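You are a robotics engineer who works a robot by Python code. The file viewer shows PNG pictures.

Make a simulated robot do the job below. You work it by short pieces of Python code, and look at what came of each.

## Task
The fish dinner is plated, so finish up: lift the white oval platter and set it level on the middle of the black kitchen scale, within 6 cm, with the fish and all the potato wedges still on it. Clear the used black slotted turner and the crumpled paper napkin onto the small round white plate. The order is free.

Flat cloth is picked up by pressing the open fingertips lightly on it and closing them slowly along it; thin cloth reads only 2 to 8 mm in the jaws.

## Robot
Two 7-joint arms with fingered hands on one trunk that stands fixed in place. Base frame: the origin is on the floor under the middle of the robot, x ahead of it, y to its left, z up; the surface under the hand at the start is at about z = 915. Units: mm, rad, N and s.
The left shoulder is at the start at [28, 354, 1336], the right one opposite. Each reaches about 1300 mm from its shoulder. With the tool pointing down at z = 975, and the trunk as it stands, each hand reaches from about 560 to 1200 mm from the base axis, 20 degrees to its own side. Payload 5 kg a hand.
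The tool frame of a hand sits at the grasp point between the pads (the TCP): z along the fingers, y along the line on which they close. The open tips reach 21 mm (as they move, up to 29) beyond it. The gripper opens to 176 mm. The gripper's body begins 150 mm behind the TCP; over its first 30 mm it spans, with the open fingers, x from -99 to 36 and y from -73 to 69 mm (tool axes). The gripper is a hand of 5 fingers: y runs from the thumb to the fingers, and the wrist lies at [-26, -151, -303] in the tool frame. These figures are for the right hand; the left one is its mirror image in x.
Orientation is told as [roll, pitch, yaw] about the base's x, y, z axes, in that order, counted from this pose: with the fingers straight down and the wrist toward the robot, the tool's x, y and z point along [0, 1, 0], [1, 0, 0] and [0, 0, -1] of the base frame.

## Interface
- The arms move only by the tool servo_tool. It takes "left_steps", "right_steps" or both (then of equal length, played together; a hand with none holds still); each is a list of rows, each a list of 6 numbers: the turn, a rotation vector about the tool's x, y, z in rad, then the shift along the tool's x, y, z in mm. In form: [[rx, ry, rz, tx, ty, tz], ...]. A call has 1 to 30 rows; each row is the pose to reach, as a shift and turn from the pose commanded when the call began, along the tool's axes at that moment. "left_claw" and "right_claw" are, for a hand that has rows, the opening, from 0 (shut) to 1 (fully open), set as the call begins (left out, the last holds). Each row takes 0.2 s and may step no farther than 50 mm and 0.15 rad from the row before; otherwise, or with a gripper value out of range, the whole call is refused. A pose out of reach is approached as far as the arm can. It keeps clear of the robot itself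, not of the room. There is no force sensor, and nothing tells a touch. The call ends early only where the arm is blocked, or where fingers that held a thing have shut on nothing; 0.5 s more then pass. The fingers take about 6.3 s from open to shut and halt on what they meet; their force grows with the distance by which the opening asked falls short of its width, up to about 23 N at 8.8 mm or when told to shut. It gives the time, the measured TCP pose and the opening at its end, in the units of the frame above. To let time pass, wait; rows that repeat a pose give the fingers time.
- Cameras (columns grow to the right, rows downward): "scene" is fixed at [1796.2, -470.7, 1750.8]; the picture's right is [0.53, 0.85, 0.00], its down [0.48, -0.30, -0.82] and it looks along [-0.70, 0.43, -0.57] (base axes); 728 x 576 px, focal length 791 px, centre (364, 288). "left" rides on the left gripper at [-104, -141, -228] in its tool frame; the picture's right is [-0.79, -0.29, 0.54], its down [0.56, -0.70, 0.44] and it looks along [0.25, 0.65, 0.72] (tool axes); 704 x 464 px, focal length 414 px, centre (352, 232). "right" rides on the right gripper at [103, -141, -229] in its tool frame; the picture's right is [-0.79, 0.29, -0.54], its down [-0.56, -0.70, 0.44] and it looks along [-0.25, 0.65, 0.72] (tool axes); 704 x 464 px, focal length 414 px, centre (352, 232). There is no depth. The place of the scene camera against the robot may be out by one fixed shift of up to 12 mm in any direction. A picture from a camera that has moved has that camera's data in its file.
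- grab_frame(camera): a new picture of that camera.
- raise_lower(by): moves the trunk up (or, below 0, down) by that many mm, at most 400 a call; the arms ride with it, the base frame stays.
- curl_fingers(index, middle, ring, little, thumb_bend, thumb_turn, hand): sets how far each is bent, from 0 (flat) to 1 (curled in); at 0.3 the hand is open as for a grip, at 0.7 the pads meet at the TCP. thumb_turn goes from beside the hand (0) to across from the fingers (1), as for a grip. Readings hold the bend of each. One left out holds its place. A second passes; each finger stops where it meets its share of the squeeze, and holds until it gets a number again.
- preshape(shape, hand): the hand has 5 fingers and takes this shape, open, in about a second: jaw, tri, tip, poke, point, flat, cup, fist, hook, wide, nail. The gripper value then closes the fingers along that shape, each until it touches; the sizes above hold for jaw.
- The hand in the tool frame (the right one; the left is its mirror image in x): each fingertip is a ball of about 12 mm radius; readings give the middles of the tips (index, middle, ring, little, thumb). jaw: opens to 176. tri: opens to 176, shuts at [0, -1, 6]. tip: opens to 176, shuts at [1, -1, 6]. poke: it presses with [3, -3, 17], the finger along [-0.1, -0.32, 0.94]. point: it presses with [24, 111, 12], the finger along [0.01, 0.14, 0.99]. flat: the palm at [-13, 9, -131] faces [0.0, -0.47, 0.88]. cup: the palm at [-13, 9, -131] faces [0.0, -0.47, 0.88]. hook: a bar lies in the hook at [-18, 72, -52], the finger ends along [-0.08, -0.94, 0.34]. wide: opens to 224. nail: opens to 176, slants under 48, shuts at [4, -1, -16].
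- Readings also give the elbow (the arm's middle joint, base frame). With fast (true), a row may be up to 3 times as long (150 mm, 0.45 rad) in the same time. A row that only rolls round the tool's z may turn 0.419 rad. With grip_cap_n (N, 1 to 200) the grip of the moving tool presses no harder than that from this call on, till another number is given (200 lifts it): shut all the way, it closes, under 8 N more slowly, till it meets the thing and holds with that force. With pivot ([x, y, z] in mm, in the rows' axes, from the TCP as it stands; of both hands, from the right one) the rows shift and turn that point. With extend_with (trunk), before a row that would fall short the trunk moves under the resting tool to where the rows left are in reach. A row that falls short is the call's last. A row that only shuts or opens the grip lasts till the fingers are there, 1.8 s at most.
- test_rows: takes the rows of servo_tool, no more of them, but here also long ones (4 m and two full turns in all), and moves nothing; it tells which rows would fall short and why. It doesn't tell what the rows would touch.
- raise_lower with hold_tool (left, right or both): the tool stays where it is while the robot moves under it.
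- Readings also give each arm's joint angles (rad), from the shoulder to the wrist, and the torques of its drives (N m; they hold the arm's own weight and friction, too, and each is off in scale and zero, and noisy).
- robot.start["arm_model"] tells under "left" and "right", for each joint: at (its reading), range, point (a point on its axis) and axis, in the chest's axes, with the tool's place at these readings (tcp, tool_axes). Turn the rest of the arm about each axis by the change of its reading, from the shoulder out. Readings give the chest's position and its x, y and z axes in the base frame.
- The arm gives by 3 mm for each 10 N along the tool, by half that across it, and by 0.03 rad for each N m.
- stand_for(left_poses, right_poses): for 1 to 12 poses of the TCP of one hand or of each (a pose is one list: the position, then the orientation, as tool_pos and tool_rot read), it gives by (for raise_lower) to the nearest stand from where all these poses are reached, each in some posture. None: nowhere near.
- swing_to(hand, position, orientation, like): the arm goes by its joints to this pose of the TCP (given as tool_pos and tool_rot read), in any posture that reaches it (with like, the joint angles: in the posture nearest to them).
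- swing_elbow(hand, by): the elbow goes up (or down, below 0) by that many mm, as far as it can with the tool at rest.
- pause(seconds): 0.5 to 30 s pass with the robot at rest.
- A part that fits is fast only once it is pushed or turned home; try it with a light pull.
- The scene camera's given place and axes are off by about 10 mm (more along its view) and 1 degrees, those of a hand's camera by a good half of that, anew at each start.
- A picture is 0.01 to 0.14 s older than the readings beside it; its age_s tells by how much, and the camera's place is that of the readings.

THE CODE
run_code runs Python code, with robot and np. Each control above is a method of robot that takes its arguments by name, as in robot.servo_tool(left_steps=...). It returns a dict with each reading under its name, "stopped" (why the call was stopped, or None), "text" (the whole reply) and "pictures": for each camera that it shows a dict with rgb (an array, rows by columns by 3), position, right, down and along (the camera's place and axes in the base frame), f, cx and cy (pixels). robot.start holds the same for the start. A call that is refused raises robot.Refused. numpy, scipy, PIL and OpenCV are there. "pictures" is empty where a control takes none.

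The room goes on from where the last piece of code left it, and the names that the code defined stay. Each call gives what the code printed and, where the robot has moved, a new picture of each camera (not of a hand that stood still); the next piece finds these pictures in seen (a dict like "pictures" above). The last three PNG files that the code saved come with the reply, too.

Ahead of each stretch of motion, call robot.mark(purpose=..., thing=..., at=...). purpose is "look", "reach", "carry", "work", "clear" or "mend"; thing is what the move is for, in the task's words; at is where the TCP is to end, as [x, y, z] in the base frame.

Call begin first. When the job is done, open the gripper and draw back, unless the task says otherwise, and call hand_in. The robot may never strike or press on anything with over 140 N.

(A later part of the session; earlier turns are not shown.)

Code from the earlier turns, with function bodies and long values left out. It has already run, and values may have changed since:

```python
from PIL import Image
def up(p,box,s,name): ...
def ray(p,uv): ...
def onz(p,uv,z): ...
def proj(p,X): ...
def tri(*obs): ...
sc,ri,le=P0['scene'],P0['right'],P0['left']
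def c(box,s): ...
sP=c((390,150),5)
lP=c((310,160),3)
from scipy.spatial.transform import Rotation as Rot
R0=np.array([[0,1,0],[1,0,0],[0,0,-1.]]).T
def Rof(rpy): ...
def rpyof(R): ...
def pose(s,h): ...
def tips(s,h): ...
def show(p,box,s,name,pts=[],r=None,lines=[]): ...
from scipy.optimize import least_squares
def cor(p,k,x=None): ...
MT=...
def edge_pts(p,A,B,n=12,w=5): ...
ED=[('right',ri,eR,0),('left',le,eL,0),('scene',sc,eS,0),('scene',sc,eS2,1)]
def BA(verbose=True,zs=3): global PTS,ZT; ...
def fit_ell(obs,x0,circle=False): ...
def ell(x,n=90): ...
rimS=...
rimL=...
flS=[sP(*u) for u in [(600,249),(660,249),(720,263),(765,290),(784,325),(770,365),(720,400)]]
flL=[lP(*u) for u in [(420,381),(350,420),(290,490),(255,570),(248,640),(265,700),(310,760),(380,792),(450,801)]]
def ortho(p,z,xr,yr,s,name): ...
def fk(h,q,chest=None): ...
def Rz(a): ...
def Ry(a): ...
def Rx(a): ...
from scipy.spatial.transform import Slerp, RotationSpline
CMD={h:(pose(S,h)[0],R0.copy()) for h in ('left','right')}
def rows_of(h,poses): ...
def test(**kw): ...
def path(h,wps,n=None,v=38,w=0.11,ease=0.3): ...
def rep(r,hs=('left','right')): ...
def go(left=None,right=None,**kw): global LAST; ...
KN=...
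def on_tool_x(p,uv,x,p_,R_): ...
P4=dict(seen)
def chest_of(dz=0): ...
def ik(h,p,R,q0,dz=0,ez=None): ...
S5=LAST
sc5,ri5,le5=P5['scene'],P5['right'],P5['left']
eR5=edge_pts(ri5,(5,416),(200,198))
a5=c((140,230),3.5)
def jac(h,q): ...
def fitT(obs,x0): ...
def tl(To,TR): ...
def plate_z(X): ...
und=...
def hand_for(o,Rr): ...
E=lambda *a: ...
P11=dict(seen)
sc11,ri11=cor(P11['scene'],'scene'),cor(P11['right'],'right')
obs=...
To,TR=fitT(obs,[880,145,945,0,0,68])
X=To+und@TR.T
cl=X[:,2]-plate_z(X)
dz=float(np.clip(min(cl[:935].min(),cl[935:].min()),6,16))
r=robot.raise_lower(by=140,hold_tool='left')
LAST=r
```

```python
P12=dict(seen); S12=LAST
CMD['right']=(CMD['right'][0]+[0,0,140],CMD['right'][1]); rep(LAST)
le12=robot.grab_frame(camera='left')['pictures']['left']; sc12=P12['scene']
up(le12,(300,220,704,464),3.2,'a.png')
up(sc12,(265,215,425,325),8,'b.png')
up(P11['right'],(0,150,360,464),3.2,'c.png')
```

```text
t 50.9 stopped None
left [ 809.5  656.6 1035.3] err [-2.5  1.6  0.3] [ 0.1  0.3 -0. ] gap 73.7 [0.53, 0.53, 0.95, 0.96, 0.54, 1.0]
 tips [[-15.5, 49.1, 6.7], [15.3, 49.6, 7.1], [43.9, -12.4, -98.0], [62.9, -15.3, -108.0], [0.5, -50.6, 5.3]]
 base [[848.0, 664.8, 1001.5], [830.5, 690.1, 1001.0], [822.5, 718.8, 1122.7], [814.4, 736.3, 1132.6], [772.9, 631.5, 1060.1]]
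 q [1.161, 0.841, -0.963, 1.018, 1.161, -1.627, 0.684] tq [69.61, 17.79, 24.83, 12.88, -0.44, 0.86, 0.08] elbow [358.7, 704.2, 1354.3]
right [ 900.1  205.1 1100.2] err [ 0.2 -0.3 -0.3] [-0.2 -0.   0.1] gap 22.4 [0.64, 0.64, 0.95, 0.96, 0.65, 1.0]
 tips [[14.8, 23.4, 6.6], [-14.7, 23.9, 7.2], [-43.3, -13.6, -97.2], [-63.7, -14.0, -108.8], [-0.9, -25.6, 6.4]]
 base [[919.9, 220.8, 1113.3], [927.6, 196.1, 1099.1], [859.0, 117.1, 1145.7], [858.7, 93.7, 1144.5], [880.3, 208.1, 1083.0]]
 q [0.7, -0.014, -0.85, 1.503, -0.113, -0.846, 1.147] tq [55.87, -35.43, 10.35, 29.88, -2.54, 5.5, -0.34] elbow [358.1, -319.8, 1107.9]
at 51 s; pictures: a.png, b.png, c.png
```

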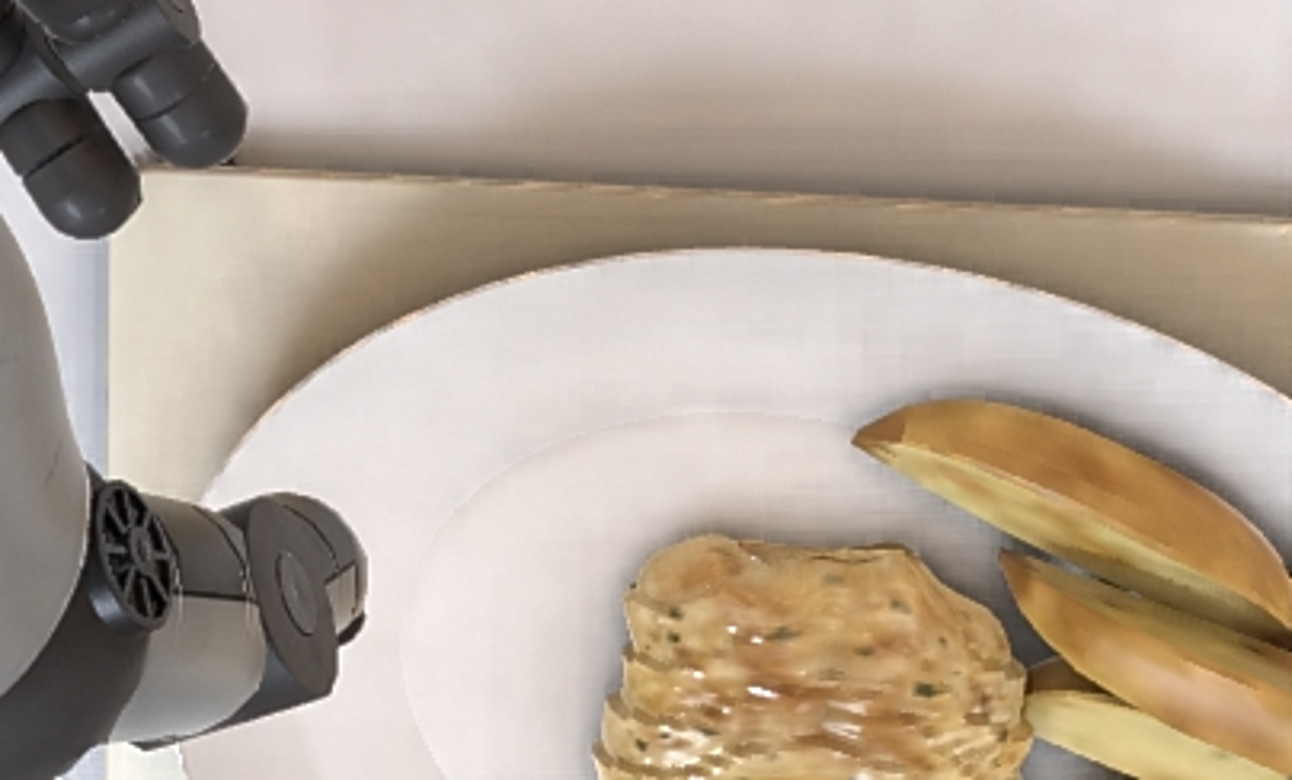

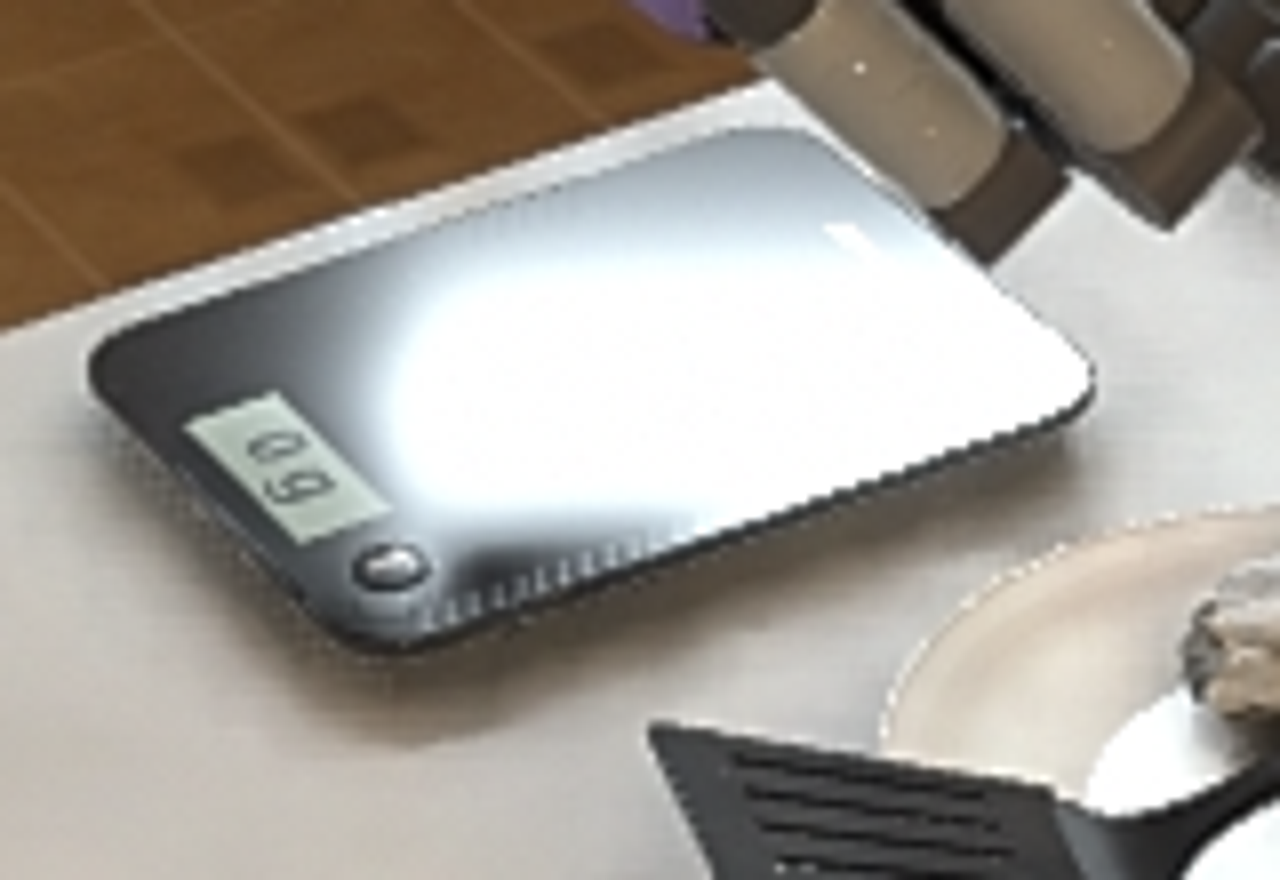

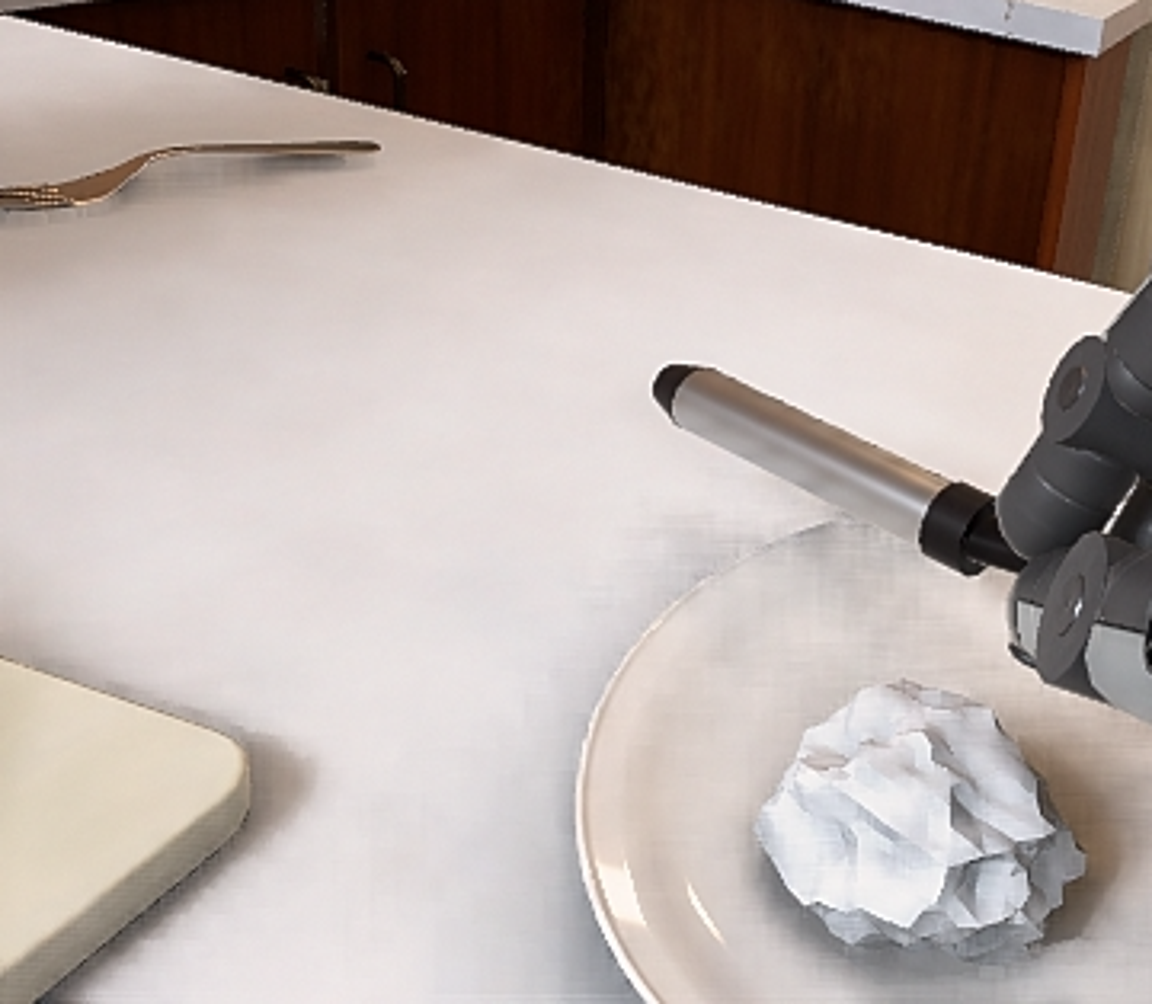

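```python
a12=c((300,220),3.2); b12=c((265,215),8); c11=c((0,150),3.2); b5=c((190,340),5); c5=c((550,70),7)
t5r,t5l=tips(S5,'right'),tips(S5,'left')
KN+=[('scene',sc5,b5(556,290),t5r[4],1.),('scene',sc5,b5(350,417),t5r[0],1.2),('scene',sc5,c5(178,655),t5l[4],.7),('scene',sc5,c5(424,911),t5l[0],1.),('scene',sc5,c5(444,865),t5l[1],1.),
('right',ri5,a5(700,155),t5r[0],1.5),('right',ri5,a5(807,231),t5r[1],1.5),('left',le12,a12(195,114),tips(S12,'left')[0],1.5),('left',le12,a12(88,186),tips(S12,'left')[1],1.5)]
ED+=[('right',ri5,eR5,0),('right',P11['right'],edge_pts(P11['right'],(130,187),(345,240),n=5),0)]
MT['fork']+=[('right',P11['right'],c11(381,147),1.),('right',P12['right'],(121,269.5),1.),('left',P4['left'],(242,74.5),1.)]
MT['board']+=[('right',P11['right'],c11(243,755),2.)]
MT['w5']=[('left',le,lP(433,378),1.),('left',le12,a12(853,441),1.)]
MT['herb']=[('left',le,lP(513,456),.7),('left',le12,a12(926,690),.7)]
MT['bb+'].append(('right',ri5,a5(773,751),1.)); MT['tend'].append(('right',ri5,a5(72,149),2.))
BA()
SC,RI,LE,LE12=cor(sc,'scene'),cor(ri,'right'),cor(le,'left'),cor(le12,'left')
rimL2=[a12(*u) for u in [(180,755),(205,495),(250,430),(320,365),(400,320),(500,279),(620,254),(740,247),(860,253),(980,276),(1100,309),(1200,349),(1285,395)]]
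x,rr=fit_ell([(SC,rimS),(LE,rimL),(LE12,rimL2)],[700,500,960,105,140,0]);print('platter',x,rr)
def rim(x,t):
    cx,cy,z,a_,b_,th,e,dz2,dz4=x
    k=1+e*np.sin(2*t)**2; u,v=a_*np.cos(t)*k,b_*np.sin(t)*k
    return np.stack([cx+np.cos(th)*u-np.sin(th)*v,cy+np.sin(th)*u+np.cos(th)*v,z+dz2*np.cos(2*t)+dz4*np.cos(4*t)],-1)
def dist_poly(U,u):
    A,B=U[:-1],U[1:]; d=B-A; t=np.clip(((u-A)*d).sum(1)/(d*d).sum(1),0,1); e=u-(A+t[:,None]*d); i=np.argmin((e*e).sum(1))
    return (d[i,0]*e[i,1]-d[i,1]*e[i,0])/np.linalg.norm(d[i])
TT=np.linspace(0,2*np.pi,361)
def fit_rim(obs):
    f=lambda x:[dist_poly(proj(p,rim(x,TT)),np.array(u)) for p,us in obs for u in us]+[x[8]]
    res=least_squares(f,[698,528,958,120,153,0,0,0,0],x_scale=[1,1,1,1,1,.01,.01,1,1]); print(res.x.round(3).tolist(),res.fun,np.sqrt(np.diag(np.linalg.inv(res.jac.T@res.jac)))); return res.x
RM=fit_rim([(SC,rimS),(LE,rimL),(LE12,rimL2)])
flL2=[a12(*u) for u in [(840,424),(740,412),(640,420),(540,452),(460,505),(412,580),(402,660),(420,740)]]
print(fit_ell([(SC,flS),(LE,flL),(LE12,flL2)],[700,500,935,60,90,0]))
RI11=cor(P11['right'],'right')
for z in (924,926,928,930): print(z,'far edge',onz(LE12,a12(700,188),z)[0].round(1),onz(LE,lP(620,118),z)[0].round(1),onz(RI11,c11(100,692),z)[0].round(1),onz(SC,sP(800,473),z)[0].round(1),'right edge',onz(LE,lP(1000,292),z)[1].round(1),onz(RI11,c11(100,895),z)[1].round(1),onz(RI11,c11(150,905),ZT)[1].round(1),onz(SC,sP(250,484),z)[1].round(1))
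SC12=cor(sc12,'scene')
for z in (928,932,936): print(z,[onz(SC12,b12(*u),z)[:2].round(0).tolist() for u in [(450,215),(760,520),(200,480),(960,240)]],onz(SC12,b12(760,640),2*ZT-z)[:2],'btn',onz(SC12,b12(390,568),z))
ortho(SC12,932,(520,1050),(0,380),2,'a.png')
```

```text
scene [ -6.4 -11.3  -5.7] [0.09, -0.91, 0.87]
left [-4.3  2.7 12.3] [0.14, 0.31, -0.09]
right [  2.7  -4.8 -12.3] [-0.07, -0.05, -0.42]
table [ 915.4 1203.4  527.8] 4.815315111364441e-05 [0.8 0.5 3.4] cost 27.13983101955477 227
tend [1182.4 -174.3  923.7] [1.7 1.7 2.7] [[1.5, -0.1], [0.8, 1.0], [0.2, -0.0]]
collar [1071.8 -166.1  931.6] [2.  1.8 2.6] [[0.7, -0.0], [0.4, 0.6]]
bb+ [ 966.4 -119.9  917.6] [0.9 0.7 1.6] [[0.3, 0.4], [0.1, -0.2], [0.9, 0.0]]
bb- [ 960.5 -197.9  918.4] [0.9 0.9 1.5] [[0.0, 0.0], [0.0, 0.0]]
bt+ [ 880.3 -104.4  947.6] [1.1 1.1 2. ] [[-0.7, 0.0], [-0.3, -0.3]]
bt- [ 876.8 -200.7  947.8] [1.1 1.2 1.9] [[-0.2, -0.0], [-0.1, -0.1]]
s+ [ 895.8 -118.8  942.7] [0.9 0.8 1.5] [[-0.0, 0.0], [-0.0, -0.0]]
s- [ 891.  -189.2  942.5] [0.9 0.9 1.5] [[0.0, 0.0], [0.0, 0.0]]
board [820.5 354.7 927.1] [1.4 1.3 1.7] [[0.7, 0.6], [0.3, -0.9], [-1.8, 0.3]]
nap [1111.1  313.4  930.2] [1.8 1.6 2.1] [[-0.1, 0.3], [0.3, -0.1], [-2.4, -0.3], [-0.7, -0.2]]
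w1 [661.7 406.4 954. ] [1.2 1.1 2.3] [[-0.4, 0.0], [-0.1, 0.0]]
w2 [691.9 392.7 955.8] [1.3 1.2 2.2] [[-0.9, 0.0], [-0.3, 0.0]]
fork [1153.6  609.5  916.8] [1.4 1.7 1.4] [[-0.6, 1.0], [-0.5, -0.9], [0.1, -0.7], [-0.9, -0.2], [-0.1, 0.5], [-0.9, 0.2]]
w5 [767.5 513.1 932.6] [0.9 1.  1.6] [[-0.0, 0.0], [0.0, -0.0]]
herb [716.8 500.3 952.7] [0.8 0.9 1. ] [[-0.1, 0.1], [0.1, -0.0]]
[[0.7, 0.0], [-0.9, -1.6], [-0.1, -1.5], [1.2, 1.4], [0.4, 0.2], [0.2, 0.2], [-0.7, -0.2], [-1.7, -1.1], [-1.9, 0.8], [-1.7, 1.0], [-0.8, 0.6], [0.1, 0.2], [0.9, -0.6], [0.5, 1.0], [0.3, -0.5], [0.8, 0.1], [-0.3, -1.7], [0.2, -0.7], [-2.5, 2.4], [-0.3, 0.0], [-0.8, 0.2], [0.2, 0.0], [0.5, -0.2], [0.2, -0.2], [0.8, -1.0], [1.1, -1.2], [-0.1, 2.7], [0.4, 2.2]]
platter [698.6 530.6 957.8 120.7 153.1   0. ] [ 0.1 -0.1  1.7  3.2  3.4  0.8 -0.1 -0.1 -0.3 -1.7 -1.4 -1.5 -1.5 -1.6  1.6  2.4  2.3  0.8  0.  -0.7 -0.5  0.9 -0.2 -0.8 -2.5 -0.5 -1.4 -0.8 -0.4
  0.6  0.7  0.4 -0.3 -1.5 -3.  -3.7 -2.3  1.4  1.9  2.2  1.4  1.5  1.   0.3  0.1 -0.7 -0.5 -0.4 -0.5]
[700.276, 530.173, 957.402, 118.86, 152.898, 0.003, 0.003, 0.662, 0.352] [-0.1  0.4  1.2  1.5  1.5  1.1  1.   0.9  0.6 -0.4 -1.4 -1.2 -0.4 -0.2  0.6  0.5  0.3 -0.1 -0.3 -0.7 -0.8 -0.1 -0.8 -1.  -1.7  0.2 -0.5 -0.3 -0.3
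  0.4  0.4  0.3 -0.  -0.2 -0.6 -0.5 -0.3  0.3  0.3  0.5 -0.2  0.7  0.8  0.5  0.7 -0.2  0.1  0.2 -0.1  0.4] [0.3 0.3 0.5 0.3 0.5 0.  0.  0.7 0.5]
(array([701.8, 537.9, 933.9,  69.2,  85.1,   0.2]), array([-0. ,  1.4,  0.4, -1.1, -1.6, -1.5, -1.6, -1.7, -0.2, -0.8, -0.6, -0. , -0.6, -0.3, -1. ,  0.2,  1.7,  1.4,  1.2,  1.4,  2.1,  1.4,  0. ,
       -0.2]))
924 far edge 827.5 824.9 826.8 818.6 right edge 349.2 351.2 349.3 353.0
926 far edge 827.8 823.6 825.2 821.0 right edge 349.7 349.5 349.3 351.0
928 far edge 828.1 822.3 823.5 823.3 right edge 350.2 347.7 349.3 349.0
930 far edge 828.4 821.0 821.8 825.6 right edge 350.7 346.0 349.3 347.1
928 [[559.0, 159.0], [722.0, 153.0], [633.0, 50.0], [642.0, 261.0]] [733.  145.4] btn [691.1  70.1 928. ]
932 [[565.0, 156.0], [727.0, 150.0], [639.0, 47.0], [647.0, 257.0]] [728.  148.3] btn [696.4  67.5 932. ]
936 [[571.0, 153.0], [732.0, 147.0], [644.0, 45.0], [653.0, 254.0]] [723.1 151.2] btn [701.7  64.9 936. ]
at 51 s; pictures: a.png
```

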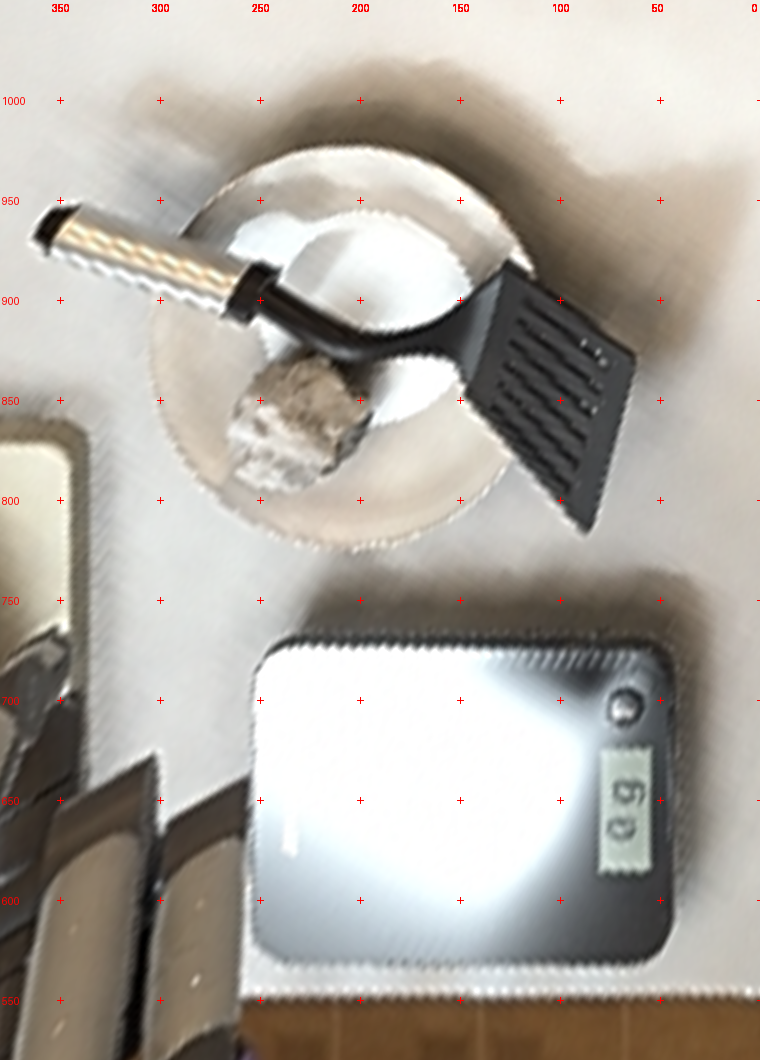

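```python
YAW=30.7; nn=np.array([np.cos(np.radians(YAW)),np.sin(np.radians(YAW)),0])
RP=rim(RM,np.linspace(0,2*np.pi,3601)); rimP={'left':RP[np.argmax(RP@nn)],'right':RP[np.argmin(RP@nn)]}; print(rimP)
RG={'left':Rz(YAW)@R0@Rx(35),'right':Rz(YAW)@R0@Rx(-46)}
INW={'left':-nn,'right':nn}
def gp(h,u,z,gap):
    ball=np.array([0,gap/2+12.3,7]) if h=='left' else np.array([0,-gap/2-13.7,5])
    X=rimP[h]+u*INW[h]; X[2]=z
    return X-RG[h]@ball,RG[h]
print(gp('left',1,942.5,16)[0],gp('right',1,942.5,16)[0])
robot.mark(purpose='reach',thing='white oval platter',at=gp('right',1,942.5,16)[0].tolist())
Rmid=Slerp([0,1],Rot.from_matrix([CMD['right'][1],RG['right']]))(0.65).as_matrix()
pr=path('right',[([720,320,1080],Rmid),gp('right',-38,1000,40),gp('right',-22,963,40)],n=19,ease=0.35)
pl=path('left',[gp('left',-22,963,40)],n=19,ease=0.35)
tx=test(left=pl,right=pr); print(tx); assert 'short' not in tx
r=go(left=pl,right=pr,left_claw=40/176,right_claw=40/176)
```

```text
{'left': array([794.7, 623.6, 957.3]), 'right': array([605.8, 436.8, 957.3])}
[783.  616.6 959.9] [616.6 443.1 961.6]
every row is in reach
left fingertips at the last pose, as now bent (base frame): [[832.0, 628.0, 954.0], [817.0, 655.0, 953.0], [810.0, 685.0, 1074.0], [803.0, 703.0, 1085.0], [754.0, 601.0, 1013.0]]
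right fingertips at the last pose, as now bent (base frame): [[615.0, 459.0, 1003.0], [630.0, 433.0, 1003.0], [558.0, 358.0, 1049.0], [561.0, 335.0, 1057.0], [593.0, 427.0, 968.0]]
t 55.6 stopped None
left [792.6 622.9 987.7] err [-1.7 -0.4  0.4] [0.4 0.2 0.1] gap 39.0 [0.61, 0.61, 0.95, 0.96, 0.61, 1.0]
 tips [[-16.2, 32.7, 6.6], [14.8, 31.9, 6.9], [42.6, -11.8, -96.3], [63.7, -14.1, -108.0], [0.2, -34.0, 5.1]]
 base [[820.6, 620.9, 963.4], [804.0, 647.1, 963.9], [810.2, 682.3, 1073.7], [803.6, 702.8, 1084.7], [766.1, 607.2, 1003.0]]
 q [1.086, 0.845, -0.97, 1.105, 1.159, -1.578, 0.693] tq [67.59, 20.08, 25.25, 12.32, -0.49, 0.87, 0.01] elbow [344.2, 708.2, 1327.2]
right [603.4 434.6 991.2] err [-0.6 -1.1  0.5] [-0.3 -0.2 -0.3] gap 36.9 [0.61, 0.61, 0.95, 0.96, 0.61, 1.0]
 tips [[14.5, 31.9, 7.7], [-14.9, 31.7, 7.6], [-43.3, -13.6, -97.2], [-63.7, -14.0, -108.8], [0.8, -33.9, 5.9]]
 base [[619.9, 461.2, 1008.7], [634.6, 435.7, 1008.8], [556.7, 357.4, 1049.2], [559.5, 335.5, 1057.1], [586.4, 425.4, 962.7]]
 q [0.712, -0.209, -1.602, 1.433, -0.717, -1.117, 1.466] tq [36.66, -56.23, 13.19, 24.48, -6.93, 0.68, 0.44] elbow [329.3, -213.2, 1108.6]
at 56 s; pictures: scene, right, left
```

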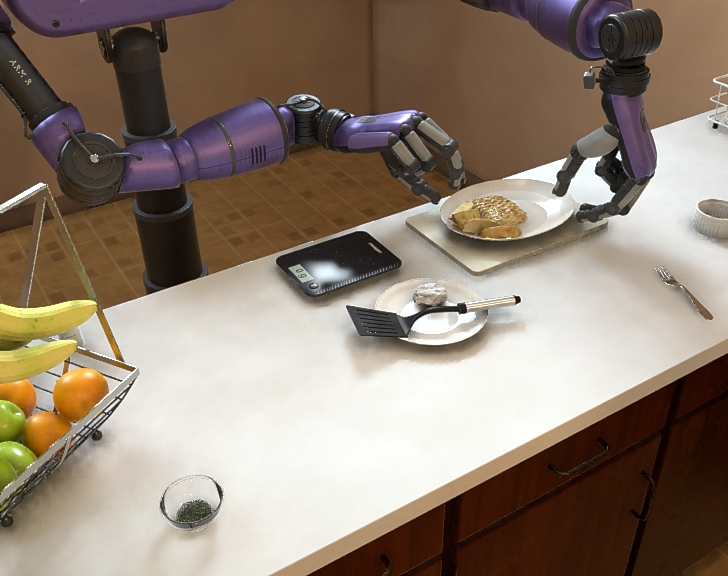

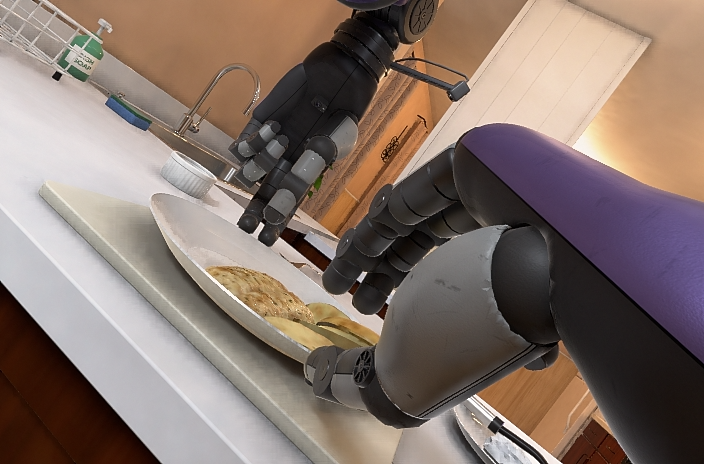

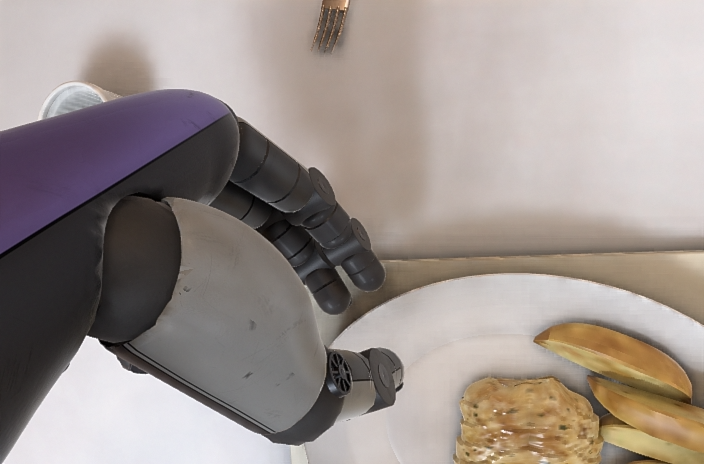

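```python
P13=dict(seen); S13=LAST
sc13,ri13,le13=[cor(P13[k],k) for k in ('scene','right','left')]
BRD=[[581,349.5,927],[823,349.5,927],[823,706,927],[581,706,927],[581,349.5,927]]
show(ri13,(120,160,440,464),4,'a.png',list(tips(S13,'right')[[0,1,4]])+list(tips(S13,'left')[[0,1,4]]),12,lines=[rim(RM,TT),BRD])
show(le13,(270,200,704,464),3,'b.png',list(tips(S13,'left')[[0,1,4]]),12,lines=[rim(RM,TT),BRD])
show(sc13,(380,110,660,280),4.6,'c.png',list(tips(S13,'right')[[0,1,4]])+list(tips(S13,'left')[[0,1,4]]),12,lines=[rim(RM,TT),BRD])
```

```text
at 56 s; pictures: a.png, b.png, c.png
```

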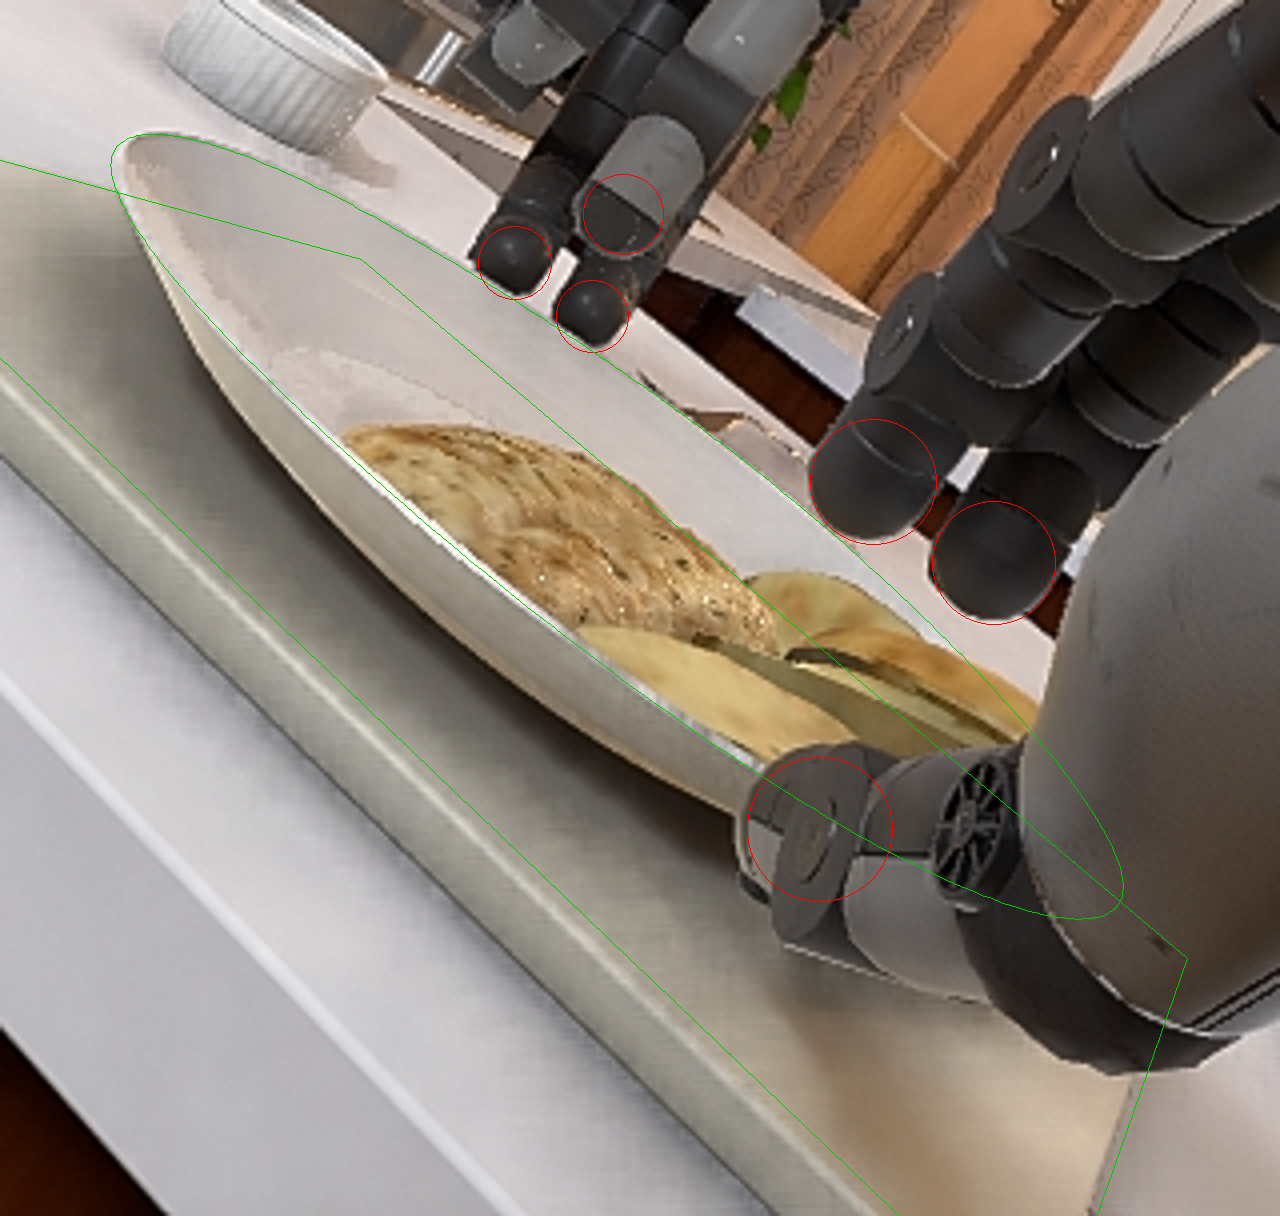

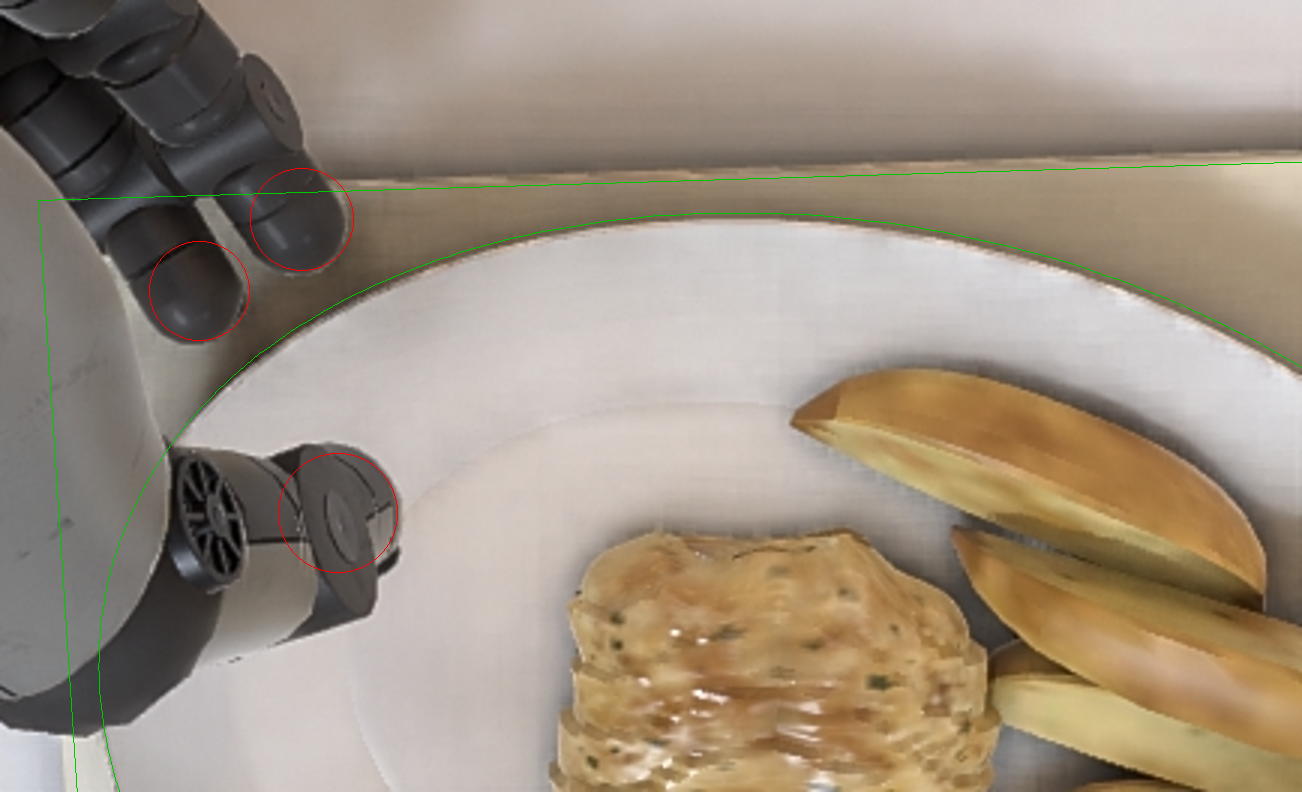

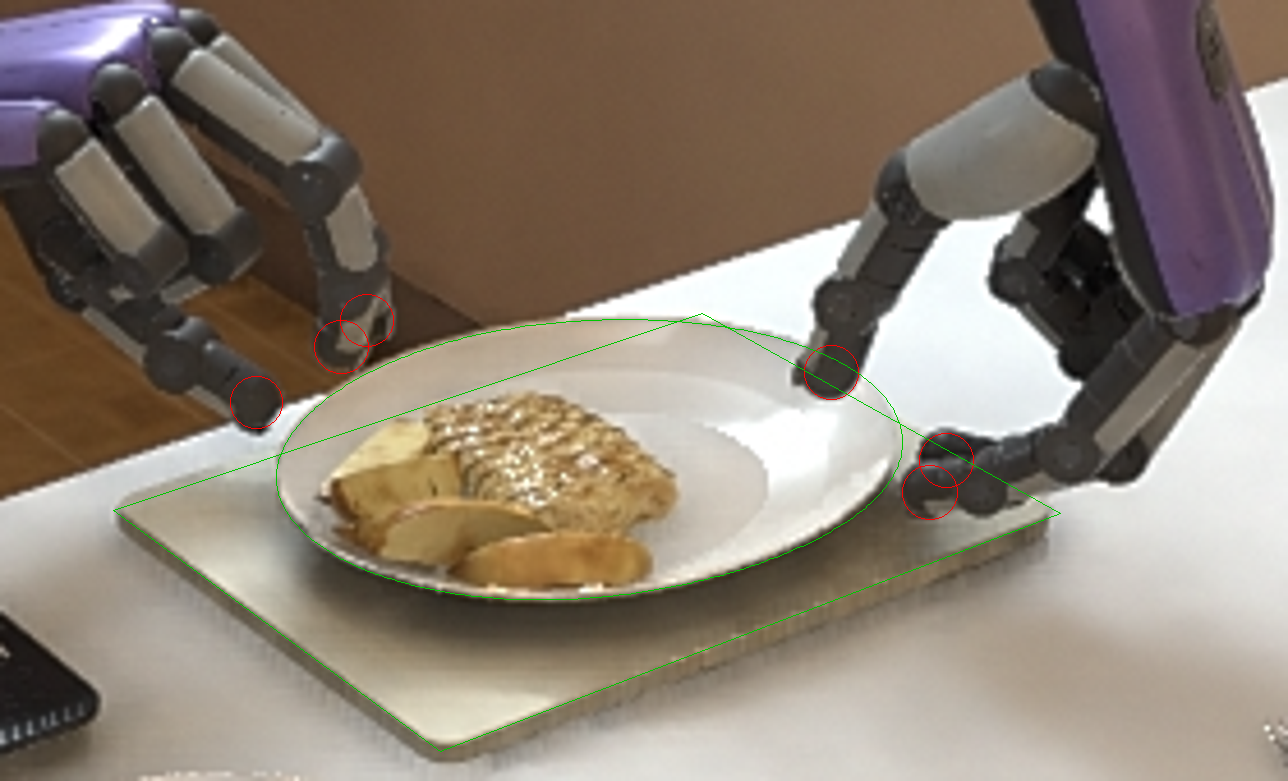

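```python
a13=c((120,160),4)
sil=[a13(*u) for u in [(125,205),(150,262),(180,325),(215,385),(270,452),(350,535),(450,622),(550,700),(650,768),(730,812)]]
def lowest(u,us):
    k=1-u/129.; x=RM.copy(); x[3:5]*=k; x[7:]=0; out=[]
    for q in us:
        o,d=ray(ri13,q); t=np.linspace(150,650,2001); X=o+t[:,None]*d
        ins=((X[:,0]-x[0])/x[3])**2+((X[:,1]-x[1])/x[4])**2<=1
        out.append(X[ins,2].max() if ins.any() else np.nan)
    return np.array(out)
for u in (0,2,4,6,8,10,13,16,20,25,30,40,50,60): 
    L=lowest(u,sil); print(u,np.nanmax(L).round(1),L)
print('rim top near',lowest(1,[a13(*u) for u in [(300,405),(420,512),(550,612),(650,688),(750,752)]]))
print('rim low near',lowest(0,[a13(*u) for u in [(292,412),(412,521),(542,622),(640,698),(740,764)]]))
for u in [(300,645),(600,915),(850,1140)]: print('board top edge',[onz(ri13,a13(*u),z)[0].round(1) for z in (926,927,928,929)])
for u in [(300,750),(600,1040)]: print('board foot',onz(ri13,a13(*u),ZT))
print('counter',onz(ri13,a13(300,965),ZT))
im=Image.fromarray(ri13['rgb']).resize((704*5,464*5),Image.BICUBIC).rotate(37,center=(240*5,290*5),resample=Image.BICUBIC).crop((450,1150,1950,1800)); im.save('a.png')
```

```text
0 957.3 [957.3 955.7 952.6 950.  948.8 947.7 947.4 947.2 947.5 948.7]
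2 955.7 [955.7 954.5 951.8 949.2 948.  947.  946.7 946.5 946.9 947.9]
4 953.8 [953.8 953.4 950.7 948.4 947.3 946.2 946.  945.8 946.1 947.2]
6 952.1 [951.2 952.1 949.8 947.5 946.5 945.6 945.3 945.1 945.4 946.5]
8 950.8 [  nan 950.8 948.8 946.6 945.7 944.8 944.5 944.4 944.7 945.7]
10 949.4 [  nan 949.4 947.8 945.8 944.9 944.1 943.9 943.7 943.9 945. ]
13 946.9 [  nan 946.9 946.1 944.4 943.7 943.  942.8 942.7 942.9 943.8]
16 944.4 [  nan 943.6 944.4 943.  942.5 941.9 941.8 941.6 941.8 942.6]
20 941.9 [  nan   nan 941.9 941.1 940.8 940.4 940.4 940.3 940.3 941.1]
25 939.1 [  nan   nan 938.  938.5 938.7 938.5 938.6 938.5 938.5 939.1]
30 937.0 [  nan   nan 931.7 935.6 936.5 936.6 936.9 936.7 936.6 937. ]
40 933.4 [  nan   nan   nan 928.  931.8 932.8 933.4 933.2 932.9 932.8]
50 929.9 [  nan   nan   nan   nan 926.3 928.9 929.9 929.7 929.  928.3]
60 926.4 [  nan   nan   nan   nan 917.9 924.7 926.4 926.2 925.  922.9]
rim top near [958.7 958.9 959.5 959.  959.5]
rim low near [957.  957.  957.5 956.8 957. ]
board top edge [np.float64(583.0), np.float64(580.9), np.float64(578.8), np.float64(576.7)]
board top edge [np.float64(587.4), np.float64(585.2), np.float64(583.1), np.float64(581.0)]
board top edge [np.float64(590.6), np.float64(588.5), np.float64(586.3), np.float64(584.1)]
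board foot [576.7 505.3 915.4]
board foot [577.7 432.6 915.4]
counter [533.9 466.5 915.4]
at 56 s; pictures: a.png
```

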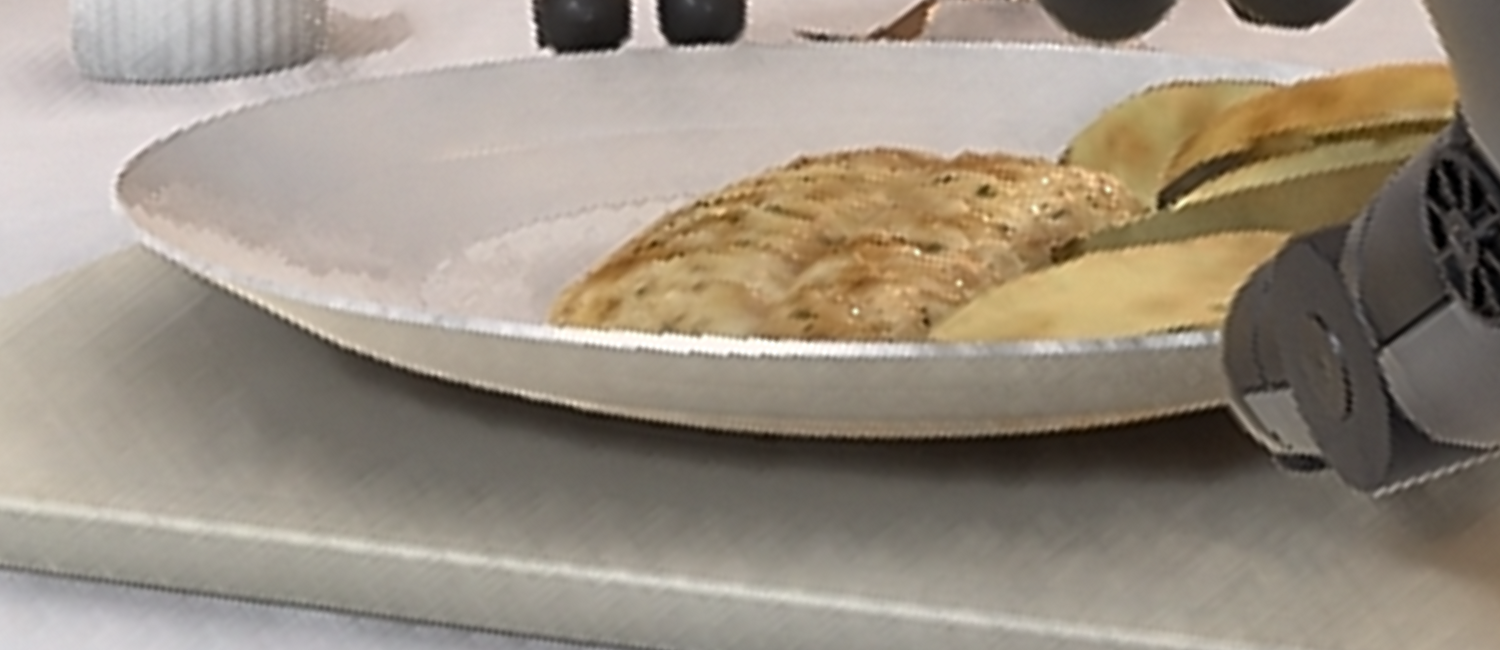

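```python
way=[(-17.5,956),(-12,945),(-1,942.3)]
pl=path('left',[gp('left',u,z,14) for u,z in way],n=11); pr=path('right',[gp('right',u,z,14) for u,z in way],n=11)
r=go(left=pl,right=pr,left_claw=14/176,right_claw=14/176)
def uz(s,off=0):
    for h in ('left','right'):
        T=tips(s,h)[[0,1,4]]-off; print(h,'u',(T-rimP[h])@INW[h],'z',T[:,2])
uz(r)
```

```text
t 59.1 stopped None
left [784.  617.3 960.2] err [-1.4 -0.8  1.1] [0.4 0.2 0.1] gap 13.4 [0.67, 0.67, 0.95, 0.96, 0.67, 1.0]
 tips [[-15.0, 18.8, 6.3], [15.0, 19.9, 6.5], [44.5, -12.4, -97.0], [63.7, -14.1, -108.0], [-0.5, -20.9, 5.1]]
 base [[801.7, 610.6, 944.1], [787.0, 636.7, 943.6], [800.6, 678.3, 1047.1], [795.0, 697.2, 1057.2], [767.1, 606.6, 968.0]]
 q [1.04, 0.848, -0.965, 1.127, 1.152, -1.545, 0.709] tq [67.61, 22.02, 25.74, 13.42, -0.69, 0.76, 0.13] elbow [334.3, 706.6, 1310.2]
right [613.1 441.2 960.1] err [-1.1 -0.6 -0.6] [-0.3 -0.2 -0.3] gap 13.4 [0.66, 0.67, 0.95, 0.96, 0.67, 1.0]
 tips [[14.9, 18.7, 7.6], [-15.2, 20.2, 7.2], [-43.3, -13.6, -97.2], [-63.5, -14.9, -107.8], [-0.3, -20.7, 4.8]]
 base [[621.5, 463.4, 968.2], [637.3, 437.9, 969.7], [566.4, 364.0, 1018.1], [569.2, 342.3, 1024.6], [603.9, 435.3, 941.9]]
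 q [0.702, -0.227, -1.614, 1.347, -0.752, -1.073, 1.527] tq [35.96, -57.24, 14.23, 21.99, -7.1, 0.56, 0.09] elbow [328.4, -208.3, 1109.4]
left u [ 0.6 -0.1 32.5] z [944.1 943.6 968. ]
right u [27.  27.6 -2.4] z [968.2 969.7 941.9]
at 59 s; pictures: scene, right, left
```

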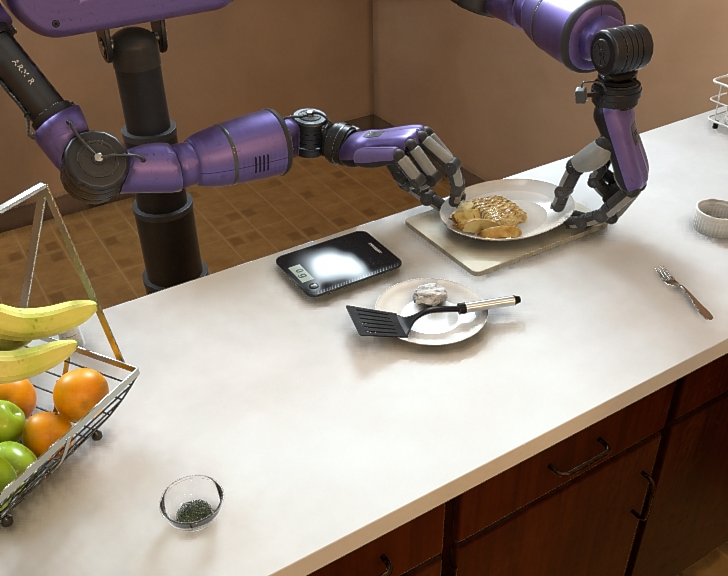

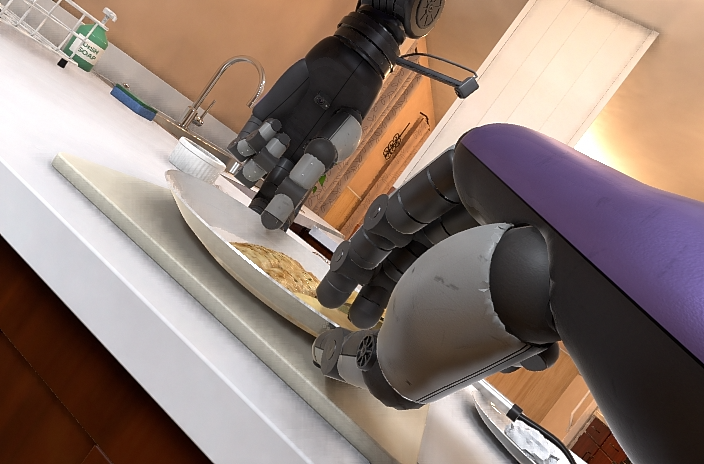

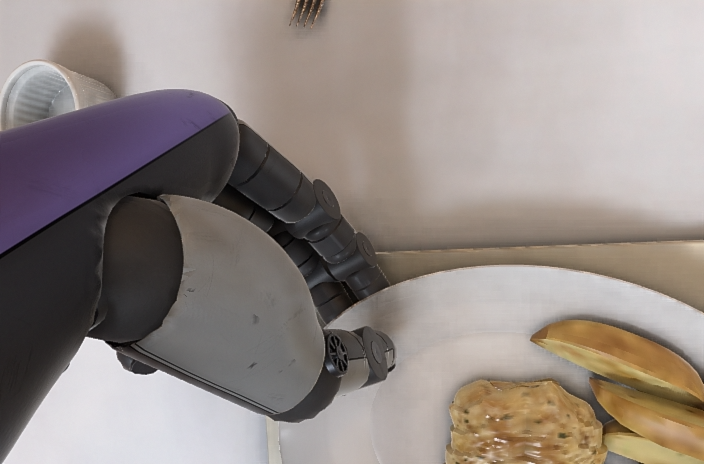

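```python
P14=dict(seen); S14=LAST
def look(P,s,off=np.zeros(3),extra=[]):
    scx,rix,lex=[cor(P[k],k) for k in ('scene','right','left')]
    T=list(tips(s,'right')[[0,1,4]])+list(tips(s,'left')[[0,1,4]]); L=[rim(RM,TT)+off]+extra
    show(rix,(140,150,440,430),4,'a.png',T,12,lines=L)
    show(lex,(270,200,704,464),3,'b.png',T[3:],12,lines=L)
    u=proj(scx,RM[:3]+off).astype(int); show(scx,(u[0]-130,u[1]-90,u[0]+140,u[1]+80),4.6,'c.png',T,12,lines=L)
look(P14,S14)
```

```text
at 59 s; pictures: a.png, b.png, c.png
```

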